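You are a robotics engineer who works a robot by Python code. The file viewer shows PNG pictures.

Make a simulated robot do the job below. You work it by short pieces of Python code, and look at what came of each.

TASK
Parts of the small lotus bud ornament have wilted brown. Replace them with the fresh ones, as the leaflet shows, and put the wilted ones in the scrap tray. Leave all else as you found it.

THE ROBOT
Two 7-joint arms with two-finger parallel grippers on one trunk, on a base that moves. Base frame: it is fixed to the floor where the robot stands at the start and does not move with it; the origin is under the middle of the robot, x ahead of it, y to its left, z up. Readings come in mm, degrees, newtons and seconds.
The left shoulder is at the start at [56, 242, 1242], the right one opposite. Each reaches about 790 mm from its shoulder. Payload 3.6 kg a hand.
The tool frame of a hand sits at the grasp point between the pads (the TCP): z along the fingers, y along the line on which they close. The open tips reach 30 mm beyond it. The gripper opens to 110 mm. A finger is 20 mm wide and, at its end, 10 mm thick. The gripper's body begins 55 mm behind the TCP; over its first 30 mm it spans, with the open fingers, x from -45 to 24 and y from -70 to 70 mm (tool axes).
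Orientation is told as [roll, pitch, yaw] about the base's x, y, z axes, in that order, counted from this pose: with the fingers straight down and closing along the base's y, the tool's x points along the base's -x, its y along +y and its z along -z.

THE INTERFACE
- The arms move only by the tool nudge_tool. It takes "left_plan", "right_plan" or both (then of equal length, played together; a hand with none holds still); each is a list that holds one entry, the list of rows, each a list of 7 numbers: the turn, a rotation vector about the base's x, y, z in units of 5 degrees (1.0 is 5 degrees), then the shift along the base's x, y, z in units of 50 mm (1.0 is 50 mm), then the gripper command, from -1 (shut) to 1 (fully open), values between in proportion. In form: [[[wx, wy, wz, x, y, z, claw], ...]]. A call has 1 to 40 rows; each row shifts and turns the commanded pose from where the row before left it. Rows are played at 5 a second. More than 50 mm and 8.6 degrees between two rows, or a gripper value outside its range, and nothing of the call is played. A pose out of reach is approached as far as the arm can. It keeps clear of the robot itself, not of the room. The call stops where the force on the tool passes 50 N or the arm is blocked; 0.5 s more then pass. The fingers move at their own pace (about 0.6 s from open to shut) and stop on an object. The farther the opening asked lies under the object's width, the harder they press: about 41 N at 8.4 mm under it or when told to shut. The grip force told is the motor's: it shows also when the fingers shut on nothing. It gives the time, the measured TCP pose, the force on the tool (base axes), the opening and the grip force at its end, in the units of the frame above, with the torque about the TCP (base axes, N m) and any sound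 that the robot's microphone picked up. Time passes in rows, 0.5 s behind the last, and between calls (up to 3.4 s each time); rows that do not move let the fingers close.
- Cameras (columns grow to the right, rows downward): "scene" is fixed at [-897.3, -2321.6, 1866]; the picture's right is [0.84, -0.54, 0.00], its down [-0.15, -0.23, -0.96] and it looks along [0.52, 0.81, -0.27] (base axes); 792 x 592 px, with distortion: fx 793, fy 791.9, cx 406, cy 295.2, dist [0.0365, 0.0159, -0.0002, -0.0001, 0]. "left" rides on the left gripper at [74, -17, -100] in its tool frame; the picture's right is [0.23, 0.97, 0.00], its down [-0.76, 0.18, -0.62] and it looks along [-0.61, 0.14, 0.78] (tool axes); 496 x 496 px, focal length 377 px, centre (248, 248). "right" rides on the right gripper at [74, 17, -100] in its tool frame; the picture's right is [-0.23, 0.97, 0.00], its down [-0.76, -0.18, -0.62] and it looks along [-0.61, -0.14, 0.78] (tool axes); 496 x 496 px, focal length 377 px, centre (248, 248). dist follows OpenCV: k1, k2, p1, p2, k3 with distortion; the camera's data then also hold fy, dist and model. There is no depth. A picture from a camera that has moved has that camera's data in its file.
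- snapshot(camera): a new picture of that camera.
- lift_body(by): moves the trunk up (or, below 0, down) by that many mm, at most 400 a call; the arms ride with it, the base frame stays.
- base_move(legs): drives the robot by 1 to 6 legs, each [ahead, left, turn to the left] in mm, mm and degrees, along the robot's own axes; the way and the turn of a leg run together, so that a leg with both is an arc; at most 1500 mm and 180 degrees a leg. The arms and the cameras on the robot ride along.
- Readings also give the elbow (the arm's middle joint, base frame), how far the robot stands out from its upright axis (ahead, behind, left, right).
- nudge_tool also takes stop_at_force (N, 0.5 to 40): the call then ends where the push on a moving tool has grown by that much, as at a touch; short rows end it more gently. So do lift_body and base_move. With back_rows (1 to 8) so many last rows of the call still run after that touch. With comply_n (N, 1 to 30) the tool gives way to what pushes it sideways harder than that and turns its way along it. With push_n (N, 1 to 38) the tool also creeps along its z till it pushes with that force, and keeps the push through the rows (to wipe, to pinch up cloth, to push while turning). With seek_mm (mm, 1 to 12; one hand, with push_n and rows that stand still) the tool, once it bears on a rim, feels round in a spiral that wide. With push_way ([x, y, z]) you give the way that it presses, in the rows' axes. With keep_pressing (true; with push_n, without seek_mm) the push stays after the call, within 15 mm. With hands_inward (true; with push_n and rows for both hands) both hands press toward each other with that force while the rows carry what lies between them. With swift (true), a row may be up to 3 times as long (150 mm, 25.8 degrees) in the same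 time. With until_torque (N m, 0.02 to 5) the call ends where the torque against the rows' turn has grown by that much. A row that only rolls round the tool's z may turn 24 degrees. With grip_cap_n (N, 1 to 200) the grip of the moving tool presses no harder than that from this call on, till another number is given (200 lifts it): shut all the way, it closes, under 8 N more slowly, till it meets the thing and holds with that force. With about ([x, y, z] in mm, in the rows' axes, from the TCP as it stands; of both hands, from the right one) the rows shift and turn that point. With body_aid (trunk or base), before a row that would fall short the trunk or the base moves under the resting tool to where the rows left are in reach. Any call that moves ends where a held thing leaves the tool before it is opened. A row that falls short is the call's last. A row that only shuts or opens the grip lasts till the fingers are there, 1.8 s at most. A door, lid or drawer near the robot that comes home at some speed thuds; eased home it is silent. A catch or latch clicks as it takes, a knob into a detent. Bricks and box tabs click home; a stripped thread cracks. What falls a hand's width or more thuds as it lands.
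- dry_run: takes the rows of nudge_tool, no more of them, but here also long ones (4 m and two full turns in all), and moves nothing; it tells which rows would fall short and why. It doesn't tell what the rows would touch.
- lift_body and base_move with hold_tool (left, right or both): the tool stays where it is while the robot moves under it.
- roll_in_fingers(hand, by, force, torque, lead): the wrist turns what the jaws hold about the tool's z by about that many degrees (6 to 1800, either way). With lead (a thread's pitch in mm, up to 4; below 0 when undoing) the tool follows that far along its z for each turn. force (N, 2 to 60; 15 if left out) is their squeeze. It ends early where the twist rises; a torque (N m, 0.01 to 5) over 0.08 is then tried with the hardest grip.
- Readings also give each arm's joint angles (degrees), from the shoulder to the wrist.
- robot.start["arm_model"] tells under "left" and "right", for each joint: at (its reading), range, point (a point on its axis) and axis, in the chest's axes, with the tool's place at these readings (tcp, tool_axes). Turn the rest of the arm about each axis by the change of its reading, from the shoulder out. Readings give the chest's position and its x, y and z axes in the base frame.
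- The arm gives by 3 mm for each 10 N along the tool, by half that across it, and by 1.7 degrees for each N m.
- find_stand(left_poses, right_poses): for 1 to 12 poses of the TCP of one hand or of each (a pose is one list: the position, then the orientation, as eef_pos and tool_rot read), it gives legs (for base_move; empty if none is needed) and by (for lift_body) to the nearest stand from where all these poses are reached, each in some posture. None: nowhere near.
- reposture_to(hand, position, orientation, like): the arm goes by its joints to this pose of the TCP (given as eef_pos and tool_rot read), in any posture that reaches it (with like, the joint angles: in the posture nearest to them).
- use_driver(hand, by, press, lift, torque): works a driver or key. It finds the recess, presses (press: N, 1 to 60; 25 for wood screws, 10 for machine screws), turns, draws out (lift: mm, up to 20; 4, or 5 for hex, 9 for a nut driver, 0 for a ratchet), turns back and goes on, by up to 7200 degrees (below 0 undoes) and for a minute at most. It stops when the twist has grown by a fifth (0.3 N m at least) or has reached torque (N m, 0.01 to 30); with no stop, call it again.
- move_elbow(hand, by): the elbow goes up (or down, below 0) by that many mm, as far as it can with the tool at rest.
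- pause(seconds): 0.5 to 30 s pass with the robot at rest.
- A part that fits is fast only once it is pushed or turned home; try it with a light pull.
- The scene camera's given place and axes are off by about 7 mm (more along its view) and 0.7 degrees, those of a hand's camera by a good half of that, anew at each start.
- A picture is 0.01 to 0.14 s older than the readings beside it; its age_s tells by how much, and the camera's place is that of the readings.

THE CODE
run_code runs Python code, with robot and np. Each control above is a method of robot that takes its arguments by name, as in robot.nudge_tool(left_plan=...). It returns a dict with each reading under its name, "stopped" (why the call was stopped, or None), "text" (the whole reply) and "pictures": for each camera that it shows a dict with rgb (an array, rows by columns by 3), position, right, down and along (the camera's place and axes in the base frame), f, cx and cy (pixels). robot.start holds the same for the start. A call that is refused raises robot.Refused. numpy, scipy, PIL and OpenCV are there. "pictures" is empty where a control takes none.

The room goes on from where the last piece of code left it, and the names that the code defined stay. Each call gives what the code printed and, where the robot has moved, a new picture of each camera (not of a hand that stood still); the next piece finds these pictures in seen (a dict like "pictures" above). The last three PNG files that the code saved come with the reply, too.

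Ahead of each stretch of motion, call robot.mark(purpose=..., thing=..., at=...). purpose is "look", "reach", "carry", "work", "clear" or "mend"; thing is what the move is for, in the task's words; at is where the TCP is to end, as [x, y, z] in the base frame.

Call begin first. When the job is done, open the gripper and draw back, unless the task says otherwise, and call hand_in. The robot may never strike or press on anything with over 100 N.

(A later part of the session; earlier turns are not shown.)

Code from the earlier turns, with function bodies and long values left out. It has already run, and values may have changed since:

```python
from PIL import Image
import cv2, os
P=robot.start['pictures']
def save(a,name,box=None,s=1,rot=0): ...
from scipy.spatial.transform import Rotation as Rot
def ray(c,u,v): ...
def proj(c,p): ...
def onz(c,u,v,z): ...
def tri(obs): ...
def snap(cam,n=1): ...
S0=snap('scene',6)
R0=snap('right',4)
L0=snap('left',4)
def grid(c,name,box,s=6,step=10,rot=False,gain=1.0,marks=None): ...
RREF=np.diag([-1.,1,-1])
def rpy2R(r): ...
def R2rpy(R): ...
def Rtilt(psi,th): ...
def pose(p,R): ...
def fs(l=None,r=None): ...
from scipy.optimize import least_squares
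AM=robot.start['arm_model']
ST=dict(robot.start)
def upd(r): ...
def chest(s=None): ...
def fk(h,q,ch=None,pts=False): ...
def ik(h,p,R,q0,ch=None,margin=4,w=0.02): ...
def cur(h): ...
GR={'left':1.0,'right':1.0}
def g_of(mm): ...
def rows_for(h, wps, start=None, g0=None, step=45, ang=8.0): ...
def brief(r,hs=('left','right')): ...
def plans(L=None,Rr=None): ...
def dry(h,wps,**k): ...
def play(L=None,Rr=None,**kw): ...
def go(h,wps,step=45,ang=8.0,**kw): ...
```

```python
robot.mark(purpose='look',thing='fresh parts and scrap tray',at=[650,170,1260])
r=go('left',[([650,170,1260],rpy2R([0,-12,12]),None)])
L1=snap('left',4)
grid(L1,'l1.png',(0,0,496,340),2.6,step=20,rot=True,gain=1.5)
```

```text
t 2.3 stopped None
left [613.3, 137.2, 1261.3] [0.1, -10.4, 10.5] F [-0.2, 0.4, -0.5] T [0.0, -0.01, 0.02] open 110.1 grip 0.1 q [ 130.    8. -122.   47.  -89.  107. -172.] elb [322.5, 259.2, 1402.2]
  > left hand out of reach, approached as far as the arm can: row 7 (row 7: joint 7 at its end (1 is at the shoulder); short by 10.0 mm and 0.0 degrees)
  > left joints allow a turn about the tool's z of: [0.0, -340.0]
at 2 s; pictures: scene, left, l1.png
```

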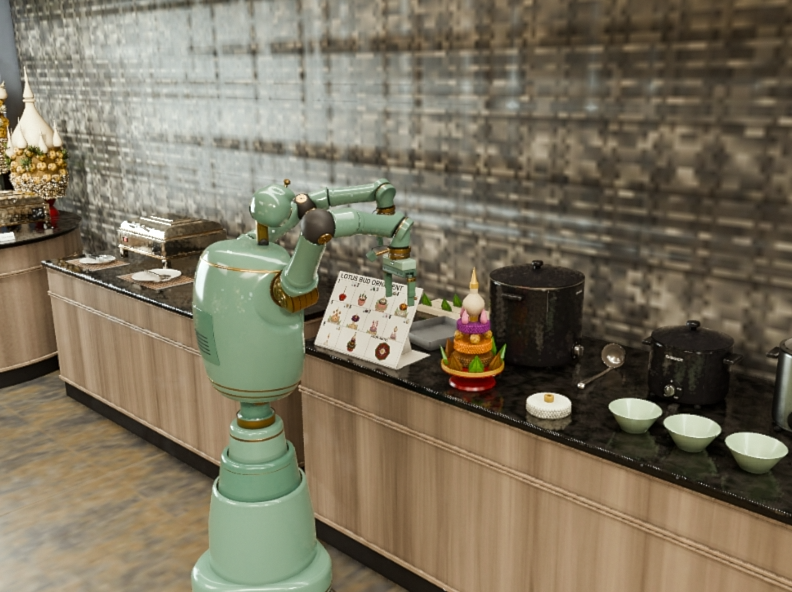

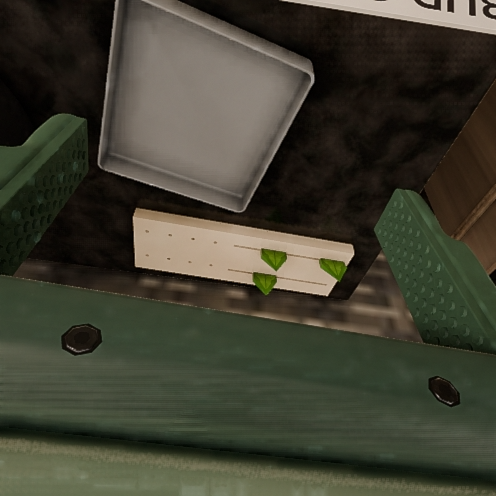

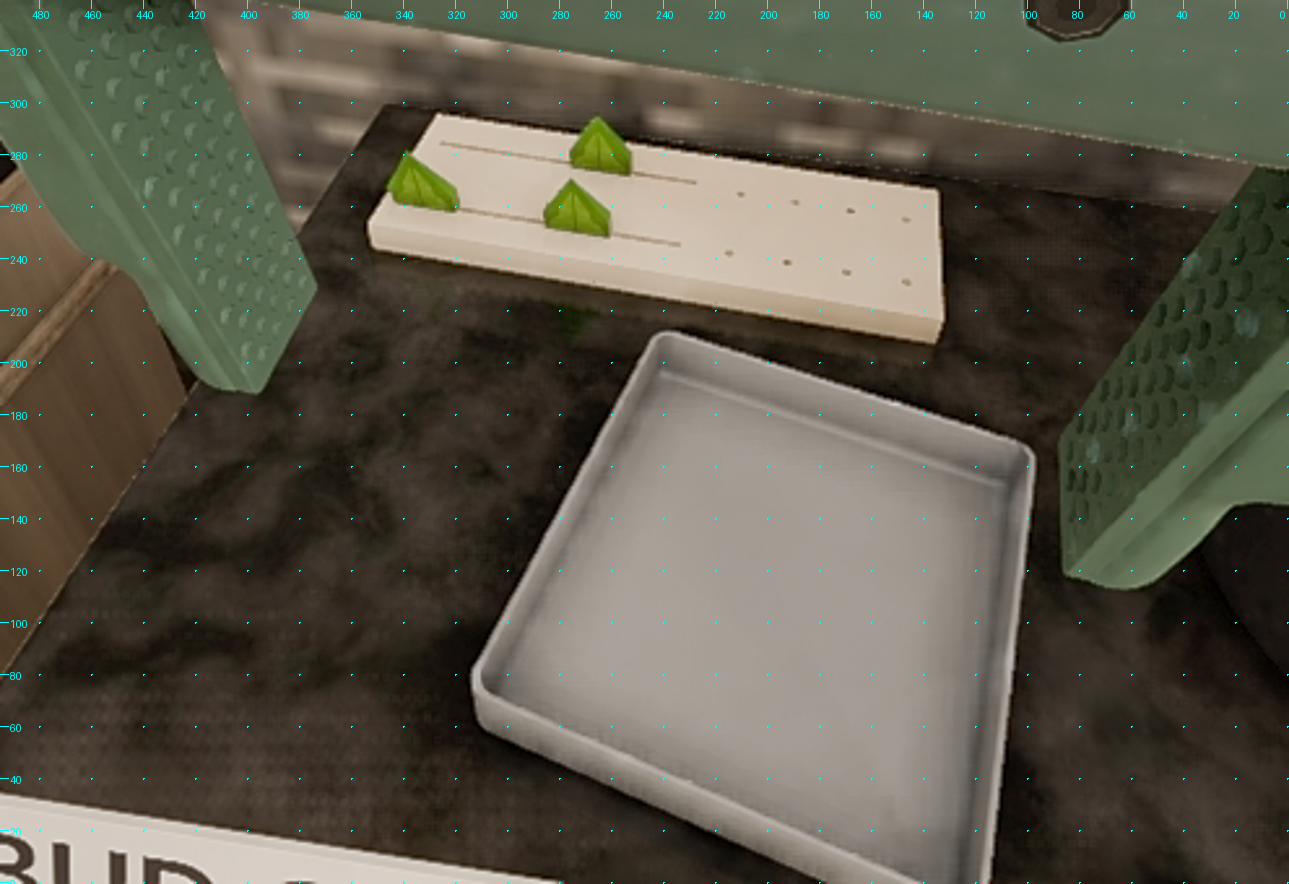

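```python
grid(L1,'l1.png',(220,230,360,305),9,step=10,rot=True)
for nm,a,b in [('leafA tip',(424,292),(338,281)),('leafB tip',(444,297),(275.5,271)),('leafC tip',(455,293),(265.5,294.5)),('A base R',(431,305.5),(320,258.5)),('B base R',(451,310.5),(261.5,248.5)),('block far L',(438,298),(327,295.5)),('tray far L',(444,315.5),(240,212))]:
    print(nm,tri([(S0,*a),(L1,*b)]))
for nm,u,v,z in [('tray FL',241,211,882),('tray FR',98,166,882),('tray NL',313,75,882),('tray NL bottom',309,60,850),('blk front L bot',352,244,850),('blk front R bot',136,208,850),('counter end',380,270,850),('counter end2',490,90,850),('counter back',346,299,850),('pot',30,140,860)]:
    print(nm,onz(L1,u,v,z))
```

```text
leafA tip (array([975.6, 459.5, 930.4]), [5.6, 5.6])
leafB tip (array([999.3, 343.4, 931.6]), [4.2, 4.2])
leafC tip (array([1065.5,  354.9,  937.3]), [4.6, 4.6])
A base R (array([999.1, 441. , 868.2]), [3.8, 3.8])
B base R (array([1021.5,  323.9,  870.9]), [2.1, 2.1])
block far L (array([1091.5,  516.3,  872.6]), [7.0, 7.0])
tray far L (array([933.5, 246.6, 885.5]), [5.5, 5.5])
tray FL [940.8 247.6 882. ]
tray FR [947.9  13.7 882. ]
tray NL [693.8 240.9 882. ]
tray NL bottom [690.9 236.  850. ]
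blk front L bot [957.4 486.4 850. ]
blk front R bot [1044.    82.2  850. ]
counter end [1000.   585.6  850. ]
counter end2 [626.9 472.2 850. ]
counter back [1121.9  584.5  850. ]
pot [961.9 -91.7 860. ]
at 2 s; pictures: l1.png
```

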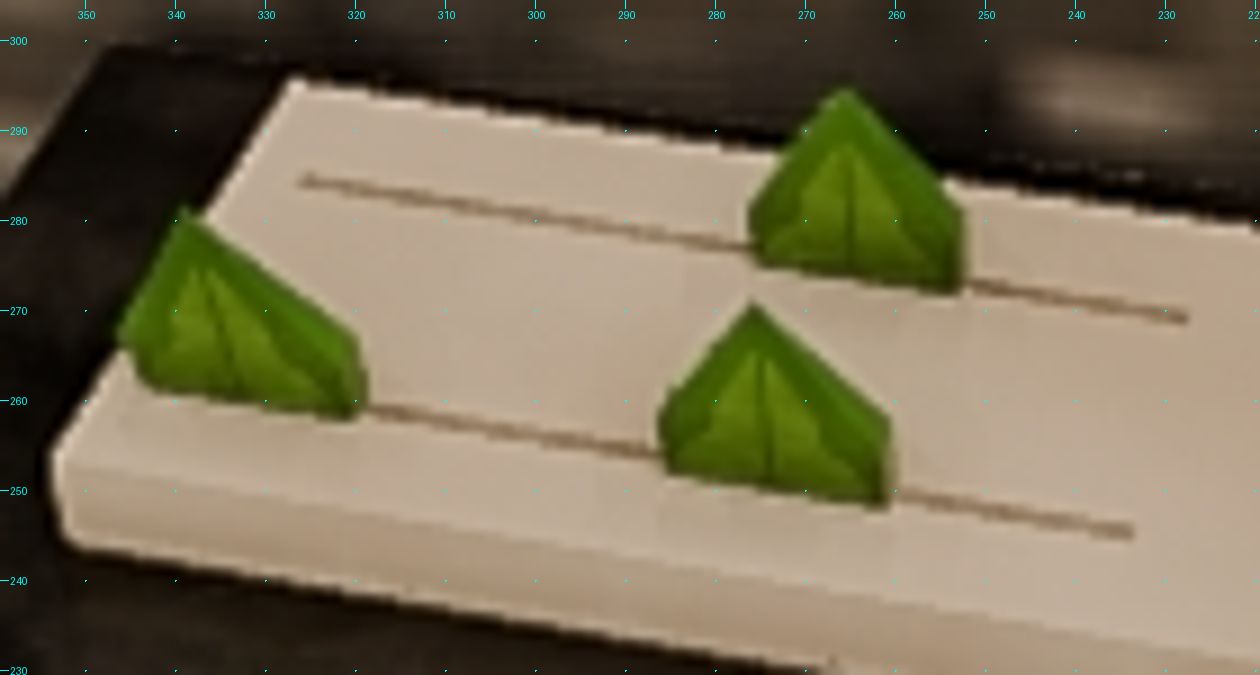

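```python
hd=np.radians(16.5);Nn=np.array([np.cos(hd),np.sin(hd),0]);Tt=np.array([-np.sin(hd),np.cos(hd),0])
def nt(p): return np.array([p[0]*Nn[0]+p[1]*Nn[1],p[0]*Tt[0]+p[1]*Tt[1],p[2] if len(p)>2 else 0])
def xy(n,t,z): return n*Nn+t*Tt+np.array([0,0,z])
grid(S0,'s1.png',(270,290,350,540),5,step=10,gain=1.3)
for nm,u,v,z in [('other counter front',30*0+43,263,850),('ocf2',190,312,850),('other end top',306,317,850),('other end top2',320,312,850),('this front',305,349,850),('this front2',600,450,850),('toe',315,515,100),('toe2',450,589,100),('other toe',200,466,0),('other toe',70,397,0)]:
    print(nm,nt(onz(S0,u,v,z)))
for u,v in [(260,194),(130,257)]: print('R edge',nt(onz(R0,u,v,850)))
for u,v in [(20,50),(480,43)]: print('L edge',nt(onz(L0,u,v,850)))
for z in (1300,1100,950,800,650,500):
    lo,hi=700,1500
    for i in range(7):
        m=(lo+hi)/2; r=robot.find_stand(left_poses=[pose([m,242,z],Rtilt(0,0))])
        if r['legs'] is None: hi=m
        else: lo=m;best=r['text'].replace('\n',' ')
    print(z,lo,best)
```

```text
other counter front [ 370.3 2270.8  850. ]
ocf2 [359.6 904.  850. ]
other end top [640.2 469.5 850. ]
other end top2 [729.2 477.8 850. ]
this front [365.2 171.  850. ]
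this front2 [  344.5 -1063.9   850. ]
toe [424.2 212.5 100. ]
toe2 [ 408.  -502.7  100. ]
other toe [ 470.9 1088.6    0. ]
other toe [ 477.3 2384.7   -0. ]
R edge [ 375.8 -562.3  850. ]
R edge [ 374.4 -811.6  850. ]
L edge [ 385.3 -436.   850. ]
L edge [410.5 117.4 850. ]
code10:13: UserWarning: Gimbal lock detected. Setting third angle to zero since it is not possible to uniquely determine all angles.
  m=(lo+hi)/2; r=robot.find_stand(left_poses=[pose([m,242,z],Rtilt(0,0))])
1300 1118.75 legs: [[150.0, 0.0, 0.0], [0.0, 0.0, -60.0]] by: 0.0
1100 1131.25 legs: [[150.0, 0.0, 0.0], [0.0, 0.0, -30.0]] by: -200.0
950 1150.0 legs: [[150.0, -75.0, 0.0], [0.0, 0.0, -30.0]] by: -300.0
800 1131.25 legs: [[150.0, -75.0, 0.0], [0.0, 0.0, -30.0]] by: -300.0
650 1068.75 legs: [[150.0, -75.0, 0.0], [0.0, 0.0, -30.0]] by: -300.0
500 931.25 legs: [[75.0, 225.0, 0.0], [0.0, 0.0, -60.0]] by: -300.0
at 2 s; pictures: scene, s1.png
```

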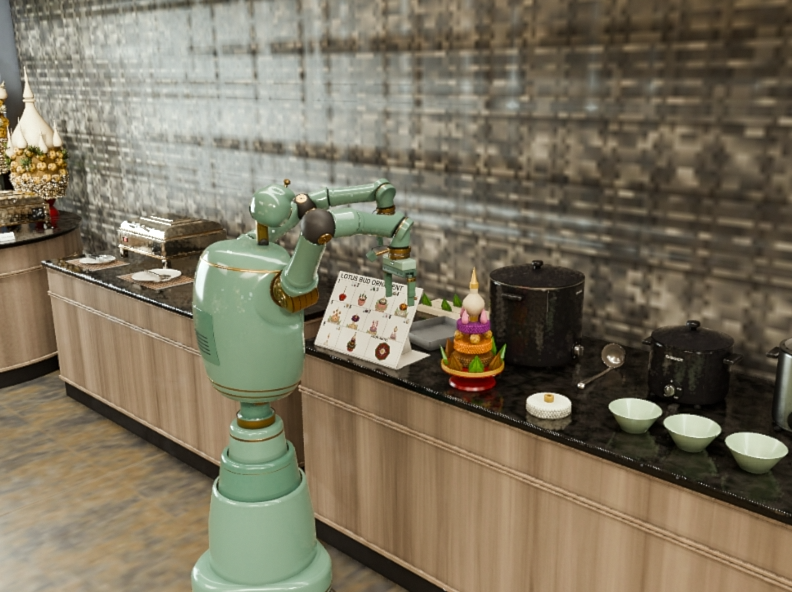

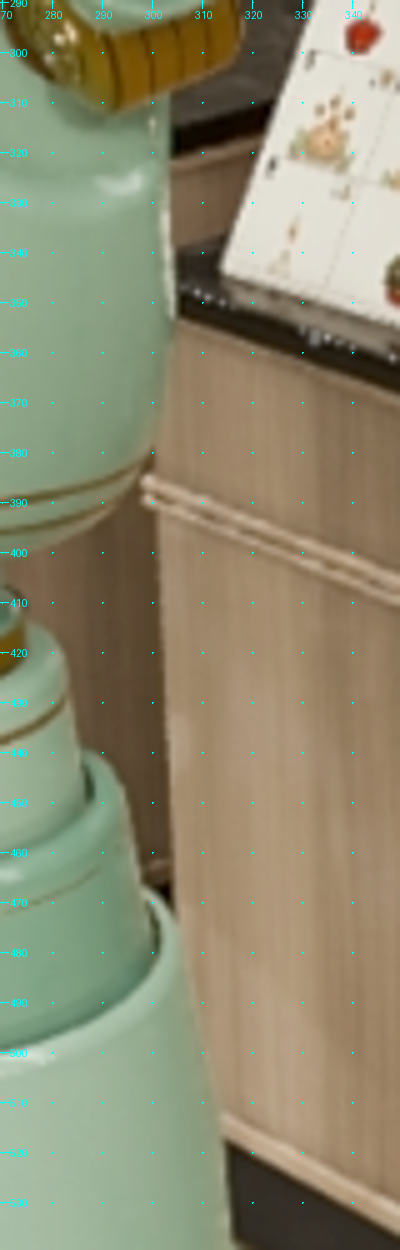

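```python
S1=snap('scene',6)
grid(S1,'s1.png',(170,470,350,592),6,step=10,marks=[proj(S1,[0,0,z]) for z in range(200,600,50)])
grid(L1,'l1.png',(260,0,496,60),5,step=10)
# leaflet top edge: plane from L1, rays from scene
o,d1=ray(L1,300,3.5);_,d2=ray(L1,490,33.5);nrm=np.cross(d1,d2)
for u,v in [(339,270.3),(422.7,288.3)]:
    so,sd=ray(S0,u,v);t=((o-so)@nrm)/(sd@nrm);p=so+t*sd;print(p,nt(p),proj(L0,p))
print([proj(S1,[0,0,z]) for z in range(200,600,50)])
for h in('left','right'):
    p,R=cur(h);print(h,proj(S1,p+R@[0,60,30]),proj(S1,p+R@[0,-60,30]))
pj=fk('right',ST['right_joint angles'],pts=True)[2]
pl=fk('left',ST['left_joint angles'],pts=True)[2]
grid(S1,'s2.png',(260,170,440,320),6,step=10,marks=np.vstack([proj(S1,pj),proj(S1,pl),proj(S1,cur('right')[0]+cur('right')[1]@[0,60,30]),proj(S1,cur('right')[0]+cur('right')[1]@[0,-60,30]),proj(S1,R0['position'])]))
```

```text
[ 515.2  385.3 1103.2] [ 603.4  223.1 1103.2] [650.5 306.8]
[ 634.2  -32.3 1108.5] [ 598.9 -211.1 1108.5] [209.6 325.5]
[array([266.1, 560.7]), array([265.4, 548.2]), array([264.8, 535.6]), array([264.2, 522.8]), array([263.5, 510. ]), array([262.8, 497. ]), array([262.2, 483.9]), array([261.5, 470.7])]
left [383.3 244.3] [405.  249.4]
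right [390.7 293.8] [412.1 303.2]
at 2 s; pictures: s1.png, l1.png, s2.png
```

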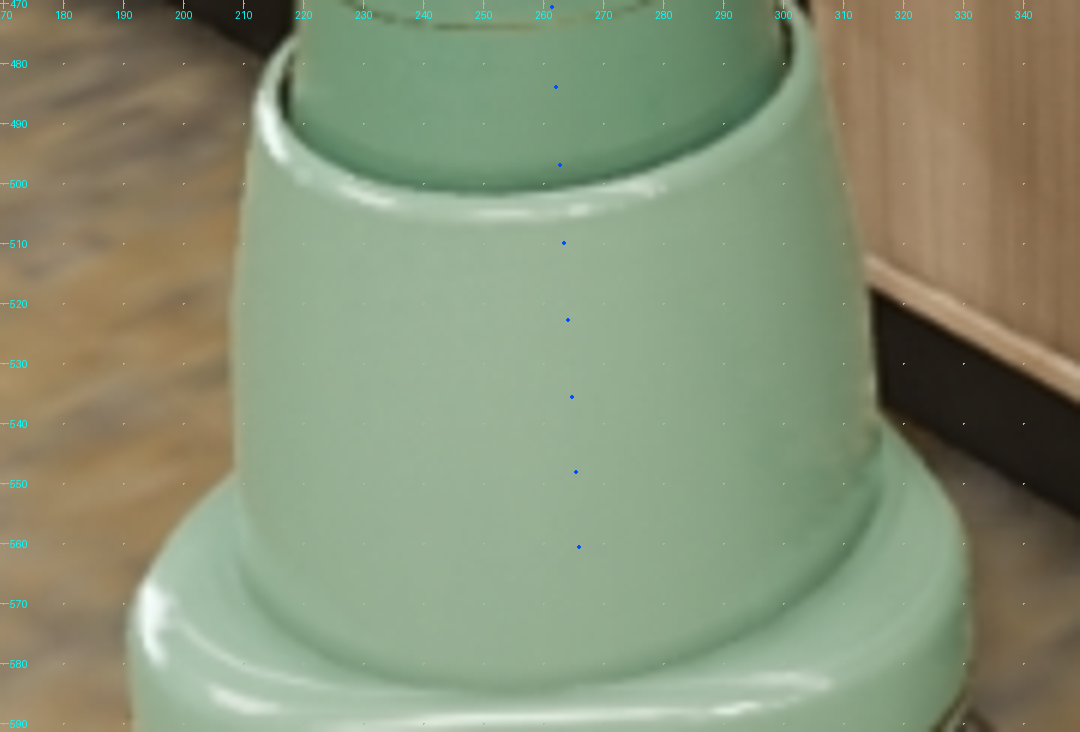

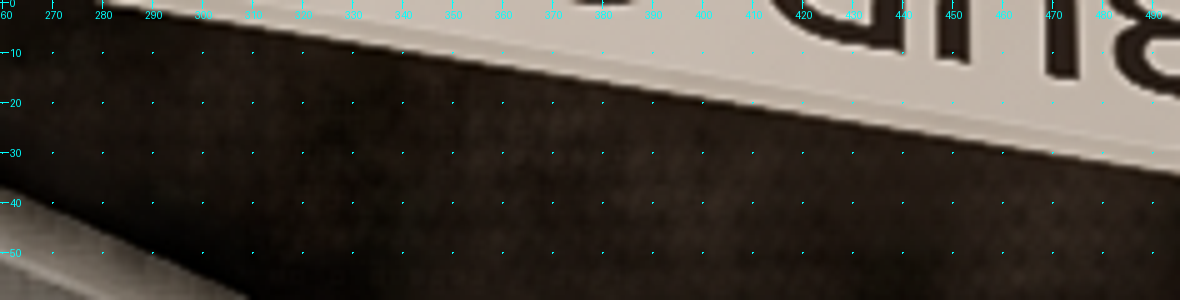

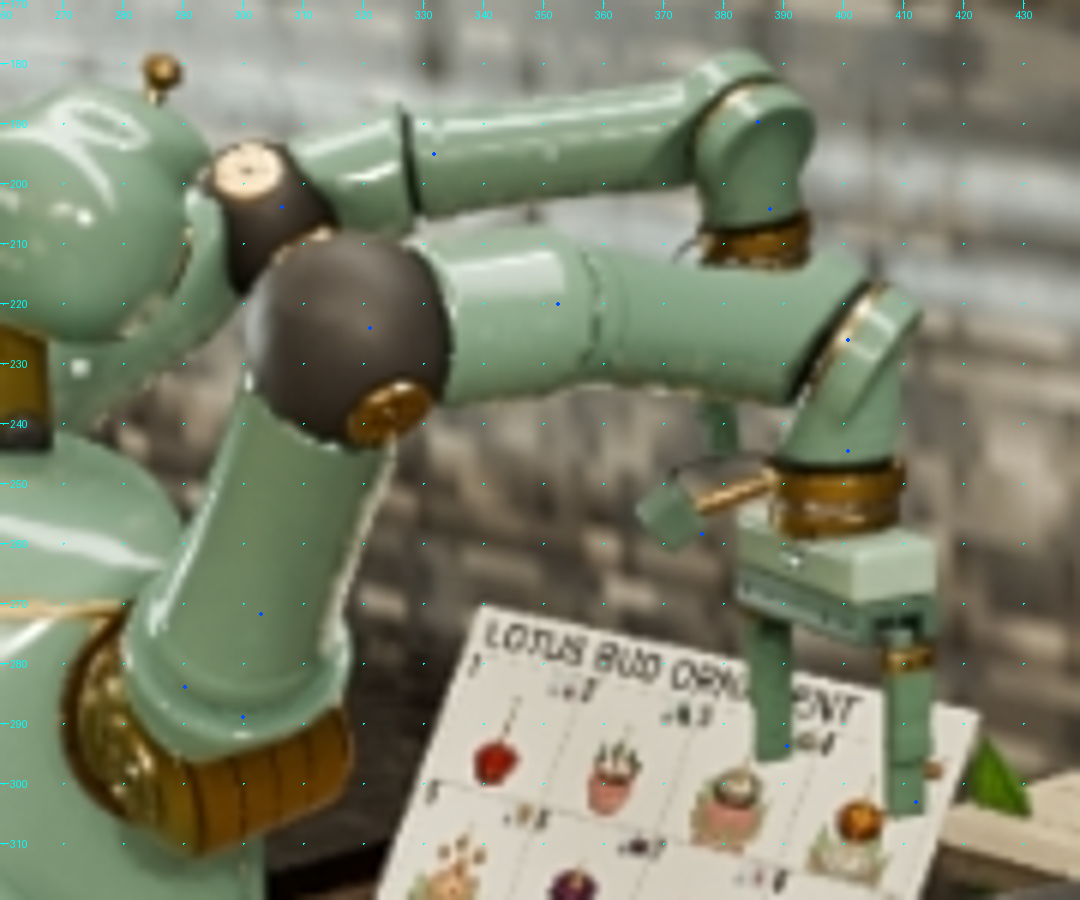

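```python
grid(S0,'s1.png',(345,235,425,315),12,step=5)
st=robot.start
pts=[]
for h,uvs in(('right',[(388.3,295.3),(410.2,304.5)]),('left',[(358.5,263),(376.5,270)])):
    p=np.array(st[h+'_eef_pos']);R=rpy2R(st[h+'_tool_rot'])
    for s,uv in zip((1,-1),uvs):
        P_=p+R@[0,s*60,30];pts.append((P_,uv));print(h,proj(S0,P_),uv)
grid(S1,'s2.png',(410,280,470,330),16,step=5)
```

```text
right [390.7 293.9] (388.3, 295.3)
right [412.1 303.3] (410.2, 304.5)
left [361.3 261.2] (358.5, 263)
left [379.  268.3] (376.5, 270)
at 2 s; pictures: s1.png, s2.png
```

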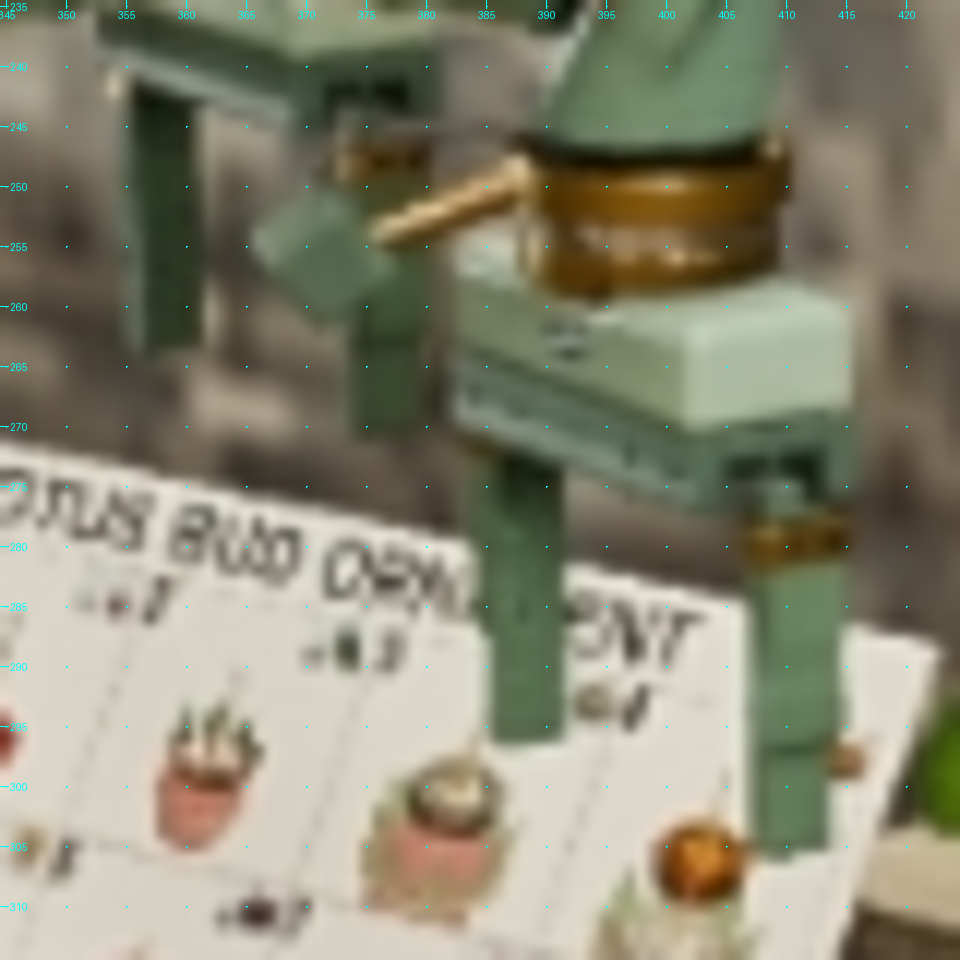

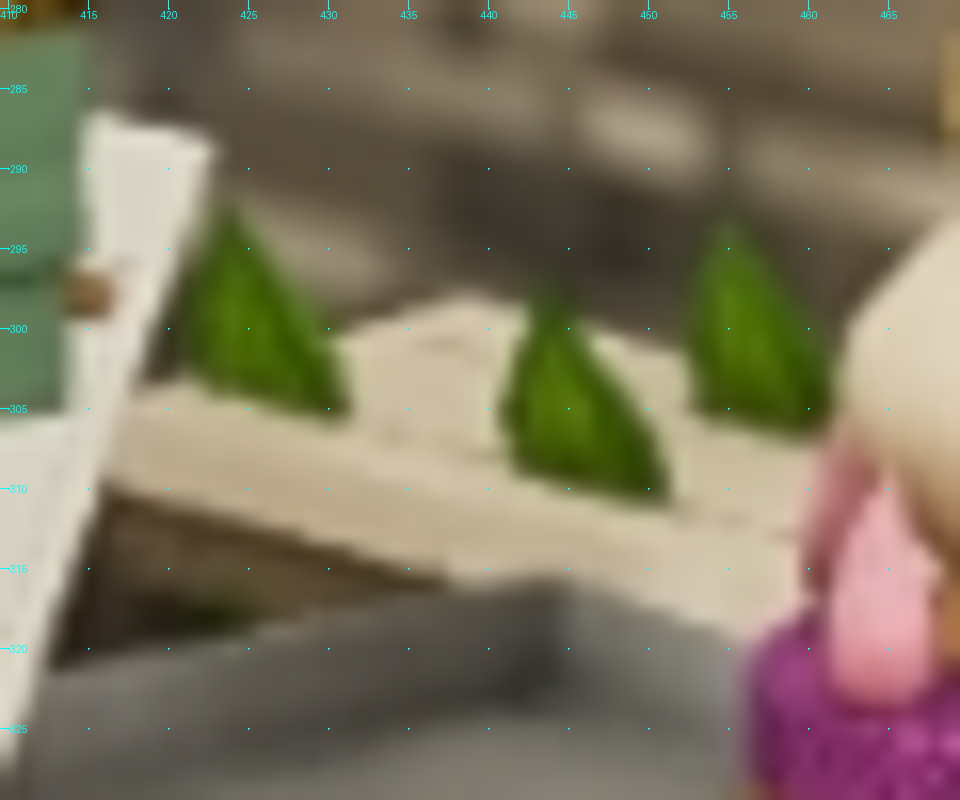

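```python
def fixS(c):
    c=dict(c);c['cx']=406-2.4;c['cy']=295.2+1.8;return c
S0=fixS(S0) ;S1=fixS(S1)
for nm,a,b in [('leafA tip',(424,292),(338.7,281.5)),('leafB tip',(443.7,297),(275.8,271)),('leafC tip',(455,293),(265.5,295)),('A base R',(431,305.7),(319.7,258)),('B base R',(451,311),(261,248.3)),('B base L',(441.7,309),(285.3,252)),('C base L',(453,305.3),(275.5,275)),('block far L',(438.5,297.7),(327,295.7)),('tray far L',(444,315.5),(240,212))]:
    p,e=tri([(S0,*a),(L1,*b)]);print(nm,p,nt(p),e)
p,e=tri([(S0,548.5,395),(R0,172,316)]);print('white hub top',p,nt(p),e)
print('green leaf tip',tri([(S0,476,355),(R0,284,285)]))
print('green leaf tip2',tri([(S0,440,344.5),(R0,402,244)]))
print('brown leaf tip',tri([(S0,452,353),(R0,331,249.5)]))
print('leaflet BR',tri([(S0,396,369),(L0,208,93)]))
for h,c in(('left',L0),('right',R0)):
    p=np.array(st[h+'_eef_pos']);R=rpy2R(st[h+'_tool_rot'])
    print(h,'cam in tool',R.T@(c['position']-p),[np.round(R.T@c[k],4).tolist() for k in('right','down','along')])
    mk=[proj(c,p+R@[x,y,z]) for x in(-10,10) for y in(-55,55) for z in(30,0)]
    print(np.array(mk))
    grid(c,h+'.png',(0,80,496,300),2.8,step=20,gain=1.6,marks=mk)
```

```text
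leafA tip [981.8 459.6 933.7] [1071.9  161.9  933.7] [1.1, 1.1]
leafB tip [1004.2  342.7  934.9] [1060.2   43.3  934.9] [1.8, 1.8]
leafC tip [1073.9  355.7  939.4] [1130.7   36.   939.4] [1.4, 1.4]
A base R [1002.5  437.   872.3] [1085.3  134.3  872.3] [2.8, 2.8]
B base R [1027.4  322.   872.5] [1076.5   17.   872.5] [3.6, 3.6]
B base L [1012.8  368.   873.6] [1075.6   65.2  873.6] [1.5, 1.5]
C base L [1084.   382.5  875.4] [1147.9   58.9  875.4] [1.3, 1.3]
block far L [1099.7  515.7  876.1] [1200.8  182.1  876.1] [0.9, 0.9]
tray far L [938.  244.6 889.3] [968.9 -31.9 889.3] [0.7, 0.7]
white hub top [ 708.3 -633.8  894.3] [ 499.1 -808.9  894.3] [5.7, 5.7]
green leaf tip (array([ 589. , -418.5,  984.4]), [4.7, 4.7])
green leaf tip2 (array([ 552.9, -268.9,  983.9]), [3.8, 3.8])
brown leaf tip (array([ 543. , -352.3,  981.5]), [3.0, 3.0])
leaflet BR (array([495.6, -80.6, 848.1]), [3.9, 3.9])
left cam in tool [ 73.1 -16.9 -97.9] [[0.227, 0.9739, 0.0011], [-0.7614, 0.1781, -0.6233], [-0.6072, 0.1406, 0.7819]]
[[103.1 187.6]
 [ 75.  233.9]
 [368.5 239.4]
 [389.  289.4]
 [102.7 138.9]
 [ 71.5 179.9]
 [389.9 200. ]
 [416.4 247.4]]
right cam in tool [ 74.1  15.6 -99. ] [[-0.2281, 0.9736, -0.0008], [-0.7635, -0.1794, -0.6205], [-0.6043, -0.1409, 0.7842]]
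[[132.3 240.6]
 [112.7 290. ]
 [395.8 189. ]
 [424.2 234.8]
 [111.5 201.5]
 [ 86.1 248.4]
 [396.3 140.8]
 [427.9 181.4]]
at 2 s; pictures: left.png, right.png
```

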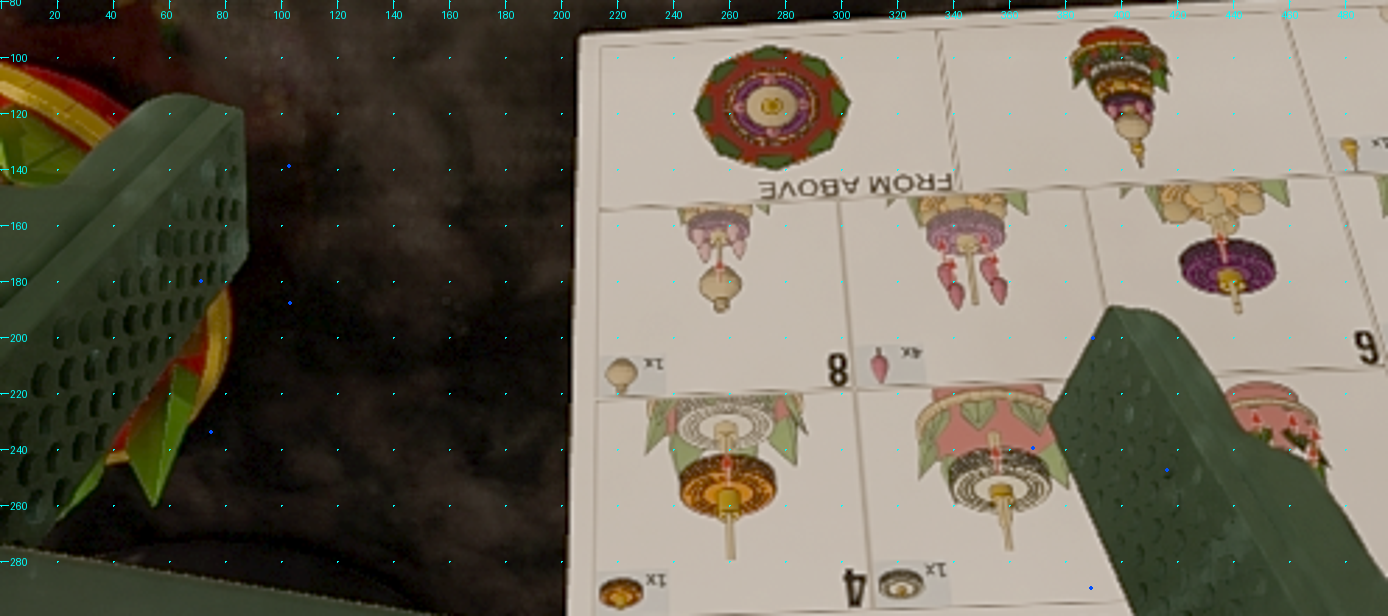

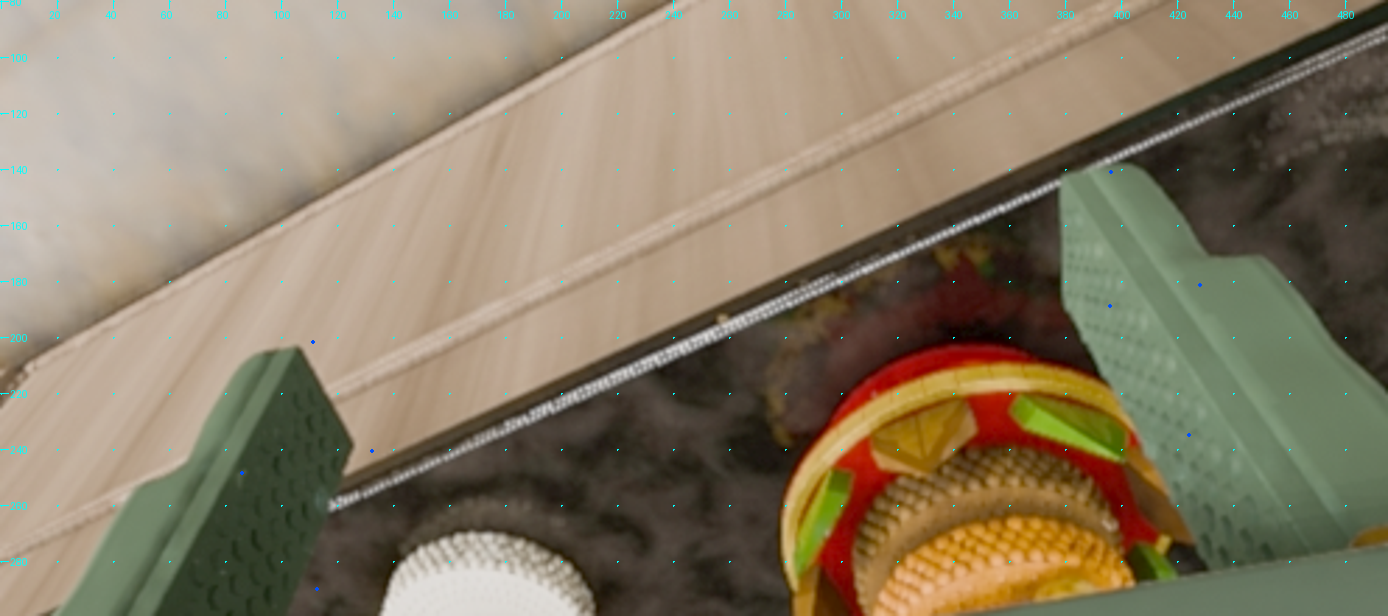

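```python
def multi(items,name,cols=2):
    ims=[]
    for it in items:
        c,box,s,kw=it
        grid(c,'_t.png',box,s,**kw); ims.append(Image.open('_t.png').copy())
    os.remove('_t.png')
    w=max(i.width for i in ims);h=max(i.height for i in ims);rws=-(-len(ims)//cols)
    o=Image.new('RGB',(w*cols,h*rws))
    for k,i in enumerate(ims): o.paste(i,((k%cols)*w,(k//cols)*h))
    o.save(name)
k=dict(step=10,gain=1.8)
multi([(L1,(45,105,115,185),8,k),(L1,(360,175,430,255),8,k),(R0,(75,190,145,270),8,k),(R0,(360,125,430,205),8,k)],'f.png')
```

```text
at 2 s; pictures: f.png
```

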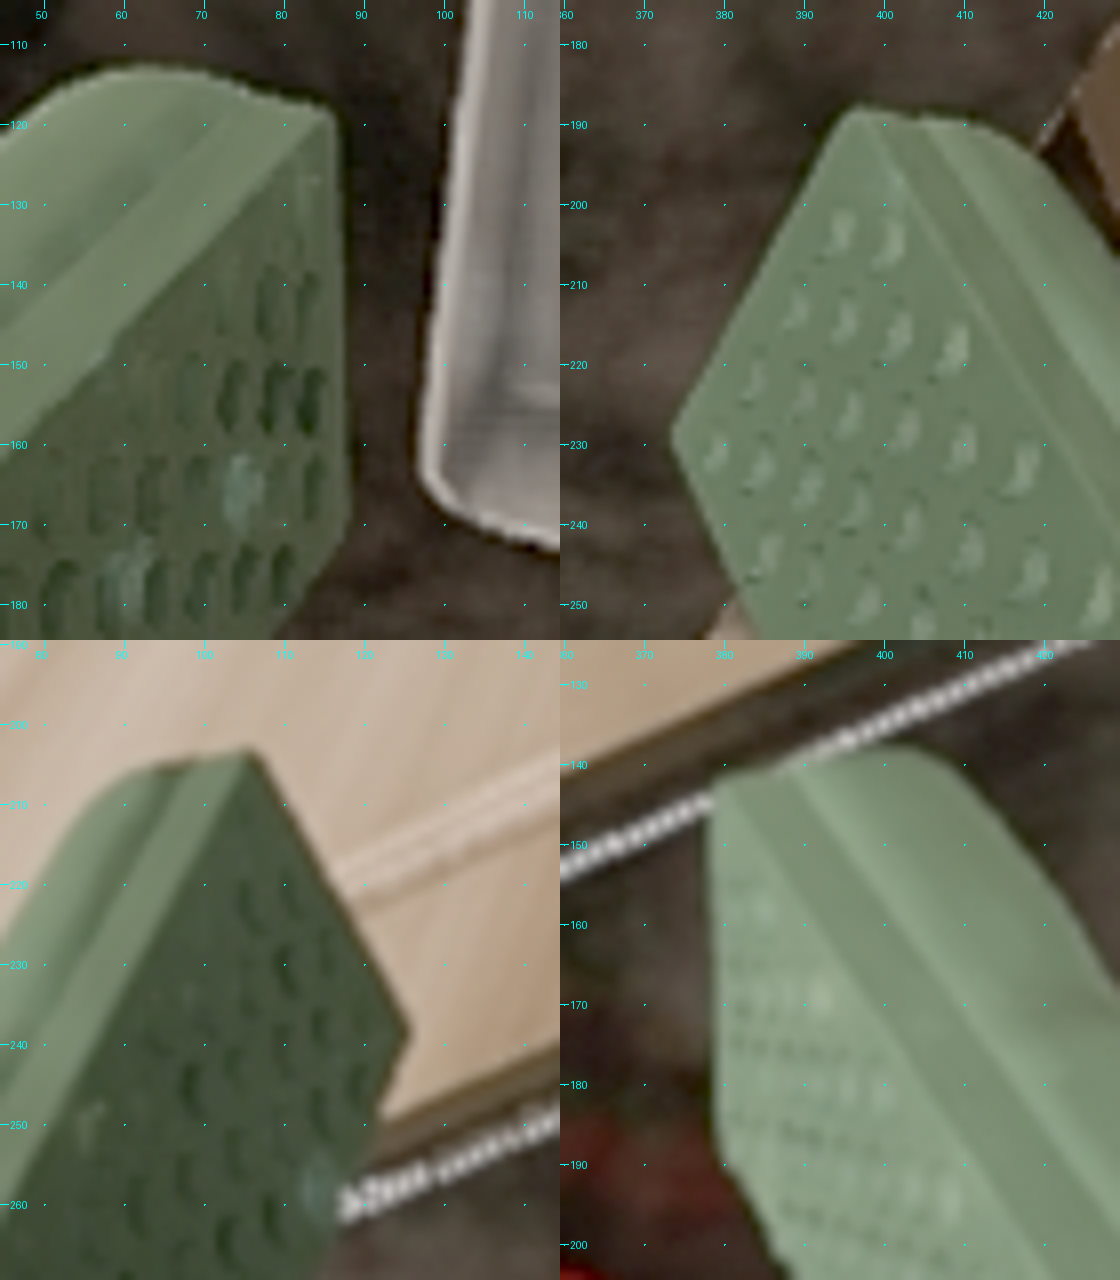

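```python
def nomR(h):
    s=1 if h=='left' else -1
    al=np.array([-74.,17*s,0])/np.hypot(74,17)*np.sqrt(1-0.782**2)+np.array([0,0,0.782])
    rt=np.array([17*s,74.,0])/np.hypot(74,17); dn=np.cross(al,rt)
    return np.array([74.,-17*s,-100]),np.stack([rt,dn,al],1)
for h in('left','right'): print(np.round(nomR(h)[1].T,4).tolist())
def camRp(c): return np.stack([c['right'],c['down'],c['along']],1).astype(float),np.array(c['position'],float)
def toolof(c,h):
    Rc,pc=camRp(c);p0,Rm=nomR(h);U,_,Vt=np.linalg.svd(Rc@Rm.T);R=U@Vt;return pc-R@p0,R
print(toolof(L0,'left')[0],st['left_eef_pos'],toolof(R0,'right')[0],st['right_eef_pos'],toolof(L1,'left')[0],ST['left_eef_pos'],fk('left',ST['left_joint angles'])[0])
print(P['left']['position'],L0['position'])
CAL={'left':np.zeros(6),'right':np.zeros(6),'scene':np.zeros(6)}
def cal(c,name,d=None):
    d=CAL[name] if d is None else d
    raw=c.get('raw',c)
    Rc,pc=camRp(raw);R=Rc@Rot.from_rotvec(np.radians(d[:3])).as_matrix()
    o=dict(raw);o['raw']=raw;o['name']=name;o['position']=pc+Rc@d[3:];o['right'],o['down'],o['along']=R.T
    if name=='scene': o['cx']=406.;o['cy']=295.2
    return o
def toolcam(h,d=None):
    p0,Rm=nomR(h);return cal(dict(position=p0,right=Rm[:,0],down=Rm[:,1],along=Rm[:,2],f=377.,cx=248.,cy=248.),h,d)
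FING={'left':[((1,-55),(86.3,118)),((-1,-55),(88.3,170)),((1,55),(396,187)),((-1,55),(373.2,229))],
      'right':[((1,-55),(106,202.5)),((-1,-55),(126,238.5)),((1,55),(378,142)),((-1,55),(378.7,188))]}
KNOWN=[(S0,'scene',P_,uv) for P_,uv in pts]
TR={ # tracks: name -> [(pic,cam,u,v)]
 'A':[(S0,'scene',424,292),(L1,'left',338.7,281.5)],'B':[(S0,'scene',443.7,297),(L1,'left',275.8,271)],'C':[(S0,'scene',455,293),(L1,'left',265.5,295)],
 'AbR':[(S0,'scene',431,305.7),(L1,'left',319.7,258)],'BbR':[(S0,'scene',451,311),(L1,'left',261,248.3)],'BbL':[(S0,'scene',441.7,309),(L1,'left',285.3,252)],'CbL':[(S0,'scene',453,305.3),(L1,'left',275.5,275)],
 'blkFL':[(S0,'scene',438.5,297.7),(L1,'left',327,295.7)],'whub':[(S0,'scene',548.5,395),(R0,'right',172,316)],
 'tip-119':[(S0,'scene',476,355),(R0,'right',284,285)],'tip151':[(S0,'scene',440,344.5),(R0,'right',402,244)],'tip196':[(S0,'scene',452,353),(R0,'right',331,249.5)],
 'leafletBR':[(S0,'scene',396,369),(L0,'left',207,92)]}
PT={}
def BA(verbose=True):
    names=list(TR);x0=[CAL['left'],CAL['right'],CAL['scene'],[10.5,30]]
    for n in names: x0.append(PT[n] if n in PT else tri([(cal(c,k),u,v) for c,k,u,v in TR[n]])[0])
    x0=np.concatenate(x0)
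    def res(x,detail=False):
        D={'left':x[:6],'right':x[6:12],'scene':x[12:18]};w,zt=x[18:20];r=[];cache={}
        def cc(c,k):
            if id(c) not in cache: cache[id(c)]=cal(c,k,D[k])
            return cache[id(c)]
        for k in('left','right'): r+=list(D[k][:3]/0.35)+list(D[k][3:]/3.)
        r+=list(D['scene'][:3]/0.5)+list(D['scene'][3:]/np.array([6,6,12.]))+[(w-10)/1.,(zt-30)/0.7]
        for h in FING:
            c=toolcam(h,D[h])
            for (sx,y),uv in FING[h]:
                e=proj(c,[sx*w,y,zt])-uv;r+=list(e/0.7)
                if detail: print(h,'finger',e)
        for c,k,P_,uv in KNOWN: r+=list((proj(cc(c,k),P_)-uv)/0.6)
        for i,n in enumerate(names):
            X=x[20+3*i:23+3*i];ee=[]
            for c,k,u,v in TR[n]:
                c2=cc(c,k);e=proj(c2,X)-[u,v];dist=np.linalg.norm(X-c2['position'])
                sg=0.6 if k=='scene' else np.hypot(0.7,0.6*377/dist)
                r+=list(e/sg);ee.append(e)
            if detail: print(n,X,'nt',nt(X),np.round(ee,1).tolist())
        return np.array(r)
    s=least_squares(res,x0,loss='soft_l1');x=s.x
    CAL['left'],CAL['right'],CAL['scene']=x[:6].copy(),x[6:12].copy(),x[12:18].copy()
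    for i,n in enumerate(names): PT[n]=x[20+3*i:23+3*i].copy()
    if verbose: res(x,True)
    print({k:np.round(v,2).tolist() for k,v in CAL.items()},x[18:20],s.cost)
BA()
```

```text
[[0.2239, 0.9746, 0.0], [-0.7621, 0.1751, -0.6233], [-0.6075, 0.1396, 0.782]]
[[-0.2239, 0.9746, 0.0], [-0.7621, -0.1751, -0.6233], [-0.6075, -0.1396, 0.782]]
[ 410.1  -45.  1256.2] [409.2, -45.2, 1258.3] [ 310.5 -401.6 1238.7] [311.0, -400.1, 1240.0] [ 614.6  136.7 1262.3] [613.3, 137.2, 1261.3] [ 612.8  136.  1261.7]
[ 336.1  -62.3 1356.2] [ 336.1  -62.3 1356.2]
left finger [ 0.2 -0.2]
left finger [-0.2  0.6]
left finger [-0.  -0.1]
left finger [-0.  -0.2]
right finger [-0.2 -0.3]
right finger [0. 0.]
right finger [-0.   0.8]
right finger [ 0.2 -0.5]
A [985.2 463.6 929.7] nt [1076.3  164.7  929.7] [[0.1, -0.0], [0.0, -0.0]]
B [1009.1  348.6  929.4] nt [1066.5   47.7  929.4] [[-0.0, 0.0], [-0.0, 0.0]]
C [1079.6  362.3  933.1] nt [1138.    40.8  933.1] [[0.1, -0.1], [0.0, -0.1]]
AbR [1005.6  442.   867.5] nt [1089.7  138.2  867.5] [[-0.3, 0.2], [-0.1, 0.2]]
BbR [1031.8  328.6  866.3] nt [1082.7   22.   866.3] [[-0.3, 0.3], [-0.2, 0.2]]
BbL [1017.4  373.7  868.5] nt [1081.7   69.3  868.5] [[0.2, -0.1], [0.1, -0.1]]
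CbL [1089.1  388.9  869.5] nt [1154.7   63.5  869.5] [[0.2, -0.2], [0.1, -0.1]]
blkFL [1103.5  520.9  870.8] nt [1206.   186.   870.8] [[0.1, -0.1], [0.0, -0.1]]
whub [ 707.2 -633.2  890.9] nt [ 498.3 -808.   890.9] [[-0.1, 0.1], [-0.0, 0.1]]
tip-119 [ 590.5 -415.5  981. ] nt [ 448.2 -566.1  981. ] [[-0.2, 0.2], [-0.0, 0.3]]
tip151 [ 557.1 -262.5  979.7] nt [ 459.6 -409.9  979.7] [[-0.1, 0.1], [-0.0, 0.1]]
tip196 [ 545.9 -347.9  978.1] nt [ 424.6 -488.6  978.1] [[0.2, -0.1], [0.0, -0.2]]
leafletBR [498.6 -76.9 846.3] nt [ 456.2 -215.4  846.3] [[0.3, -0.1], [0.1, -0.1]]
{'left': [0.09, 0.12, -0.39, 1.26, 3.62, 12.36], 'right': [-0.26, -0.01, 0.53, 2.76, -0.66, -5.01], 'scene': [0.11, 0.17, 0.73, -0.53, 0.7, 1.25]} [ 9.7 30. ] 10.559223451814265
at 2 s; pictures: none, as the robot has not moved
```

```python
S0c,L0c,L1c,R0c=cal(S0,'scene'),cal(L0,'left'),cal(L1,'left'),cal(R0,'right')
o,d1=ray(L1c,300,3.5);_,d2=ray(L1c,490,33.5);nrm=np.cross(d1,d2)
for u,v in [(339,270.3),(422.7,288.3)]:
    so,sd=ray(S0c,u,v);t=((o-so)@nrm)/(sd@nrm);p=so+t*sd;print('leaflet top',p,nt(p))
ZC=846
for nm,u,v,z in [('this front',305,349,ZC),('this front2',600,450,ZC),('leaflet BL',314,344,ZC),('toe',315,515,100),('toe2',450,589,100),('foot back',430,354.5,ZC)]:
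    print(nm,nt(onz(S0c,u,v,z)))
for u,v in [(260,194),(130,257)]: print('R edge',nt(onz(R0c,u,v,ZC)))
for u,v in [(20,50),(480,43)]: print('L edge',nt(onz(L0c,u,v,ZC)))
for nm,u,v,z in [('tray FL',241,211,882),('tray FR',98,166,882),('tray NL',313,75,882),('blk front L bot',352,244,ZC),('blk front R bot',136,208,ZC),('slotL',340,262,868),('slotR',234,245.5,868),('slot2L',326,284.5,868),('slot2R',228,269.3,868),('counter end',380,270,ZC),('counter end2',490,90,ZC)]:
    p=onz(L1c,u,v,z);print(nm,p,nt(p))
# 2D clearance
for ns in (385,395,405,415):
  for nm,ng in (('C',1148),('B',1076)):
    out=[]
    for th in (20,25,30,35,45,55,60):
        W=np.array([ng-212*np.cos(np.radians(th)),888+212*np.sin(np.radians(th))]);best=(-99,0)
        for zs in range(1100,1350,5):
            S=np.array([ns,zs]);D=np.linalg.norm(W-S)
            if D>600: continue
            a=(313.3**2-289.4**2+D*D)/(2*D);h=np.sqrt(313.3**2-a*a);u=(W-S)/D;E=S+a*u+h*np.array([-u[1],u[0]])
            e=(E-S)/313.3;c=-(np.array([604,1103])-S)@np.array([-e[1],e[0]])
            best=max(best,(round(c),zs))
        out.append((th,best))
    print(ns,nm,out)
```

```text
leaflet top [ 522.9  377.7 1112.2] [ 608.7  213.6 1112.2]
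leaflet top [ 644.7  -31.5 1110.7] [ 609.2 -213.3 1110.7]
this front [396.5 196.5 846. ]
this front2 [  345.5 -1064.2   846. ]
leaflet BL [457.9 212.2 846. ]
toe [437.3 229.2 100. ]
toe2 [ 408.8 -495.1  100. ]
foot back [ 648.2 -214.5  846. ]
R edge [ 381.2 -561.1  846. ]
R edge [ 377.5 -814.4  846. ]
L edge [ 396.5 -434.5  846. ]
L edge [417.6 115.2 846. ]
tray FL [944.7 251.8 882. ] [977.3 -26.8 882. ]
tray FR [954.   20.9 882. ] [ 920.7 -250.9  882. ]
tray NL [701.1 243.7 882. ] [741.4  34.6 882. ]
blk front L bot [962.6 490.1 846. ] [1062.2  196.5  846. ]
blk front R bot [1052.8   88.9  846. ] [1034.7 -213.7  846. ]
slotL [997.4 483.1 868. ] [1093.5  179.9  868. ]
slotR [1044.8  278.6  868. ] [1080.9  -29.6  868. ]
slot2L [1072.8  499.1  868. ] [1170.4  173.8  868. ]
slot2R [1117.9  294.9  868. ] [1155.6  -34.7  868. ]
counter end [1003.9  588.5  846. ] [1129.7  279.2  846. ]
counter end2 [634.3 474.1 846. ] [742.8 274.4 846. ]
385 C [(20, (10, 1150)), (25, (13, 1150)), (30, (10, 1145)), (35, (-2, 1120)), (45, (-99, 0)), (55, (-99, 0)), (60, (-99, 0))]
385 B [(20, (96, 1260)), (25, (107, 1265)), (30, (115, 1275)), (35, (121, 1275)), (45, (121, 1270)), (55, (99, 1240)), (60, (73, 1200))]
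395 C [(20, (28, 1175)), (25, (33, 1180)), (30, (34, 1170)), (35, (27, 1160)), (45, (-99, 0)), (55, (-99, 0)), (60, (-99, 0))]
395 B [(20, (106, 1275)), (25, (117, 1280)), (30, (126, 1290)), (35, (133, 1285)), (45, (135, 1285)), (55, (119, 1260)), (60, (99, 1230))]
405 C [(20, (45, 1195)), (25, (51, 1200)), (30, (54, 1195)), (35, (51, 1190)), (45, (13, 1125)), (55, (-99, 0)), (60, (-99, 0))]
405 B [(20, (116, 1285)), (25, (127, 1295)), (30, (137, 1300)), (35, (144, 1300)), (45, (149, 1295)), (55, (136, 1285)), (60, (120, 1260))]
415 C [(20, (60, 1215)), (25, (68, 1215)), (30, (72, 1215)), (35, (71, 1215)), (45, (48, 1175)), (55, (-99, 0)), (60, (-99, 0))]
415 B [(20, (125, 1300)), (25, (137, 1305)), (30, (147, 1310)), (35, (154, 1320)), (45, (161, 1315)), (55, (152, 1300)), (60, (139, 1285))]
at 2 s; pictures: none, as the robot has not moved
```

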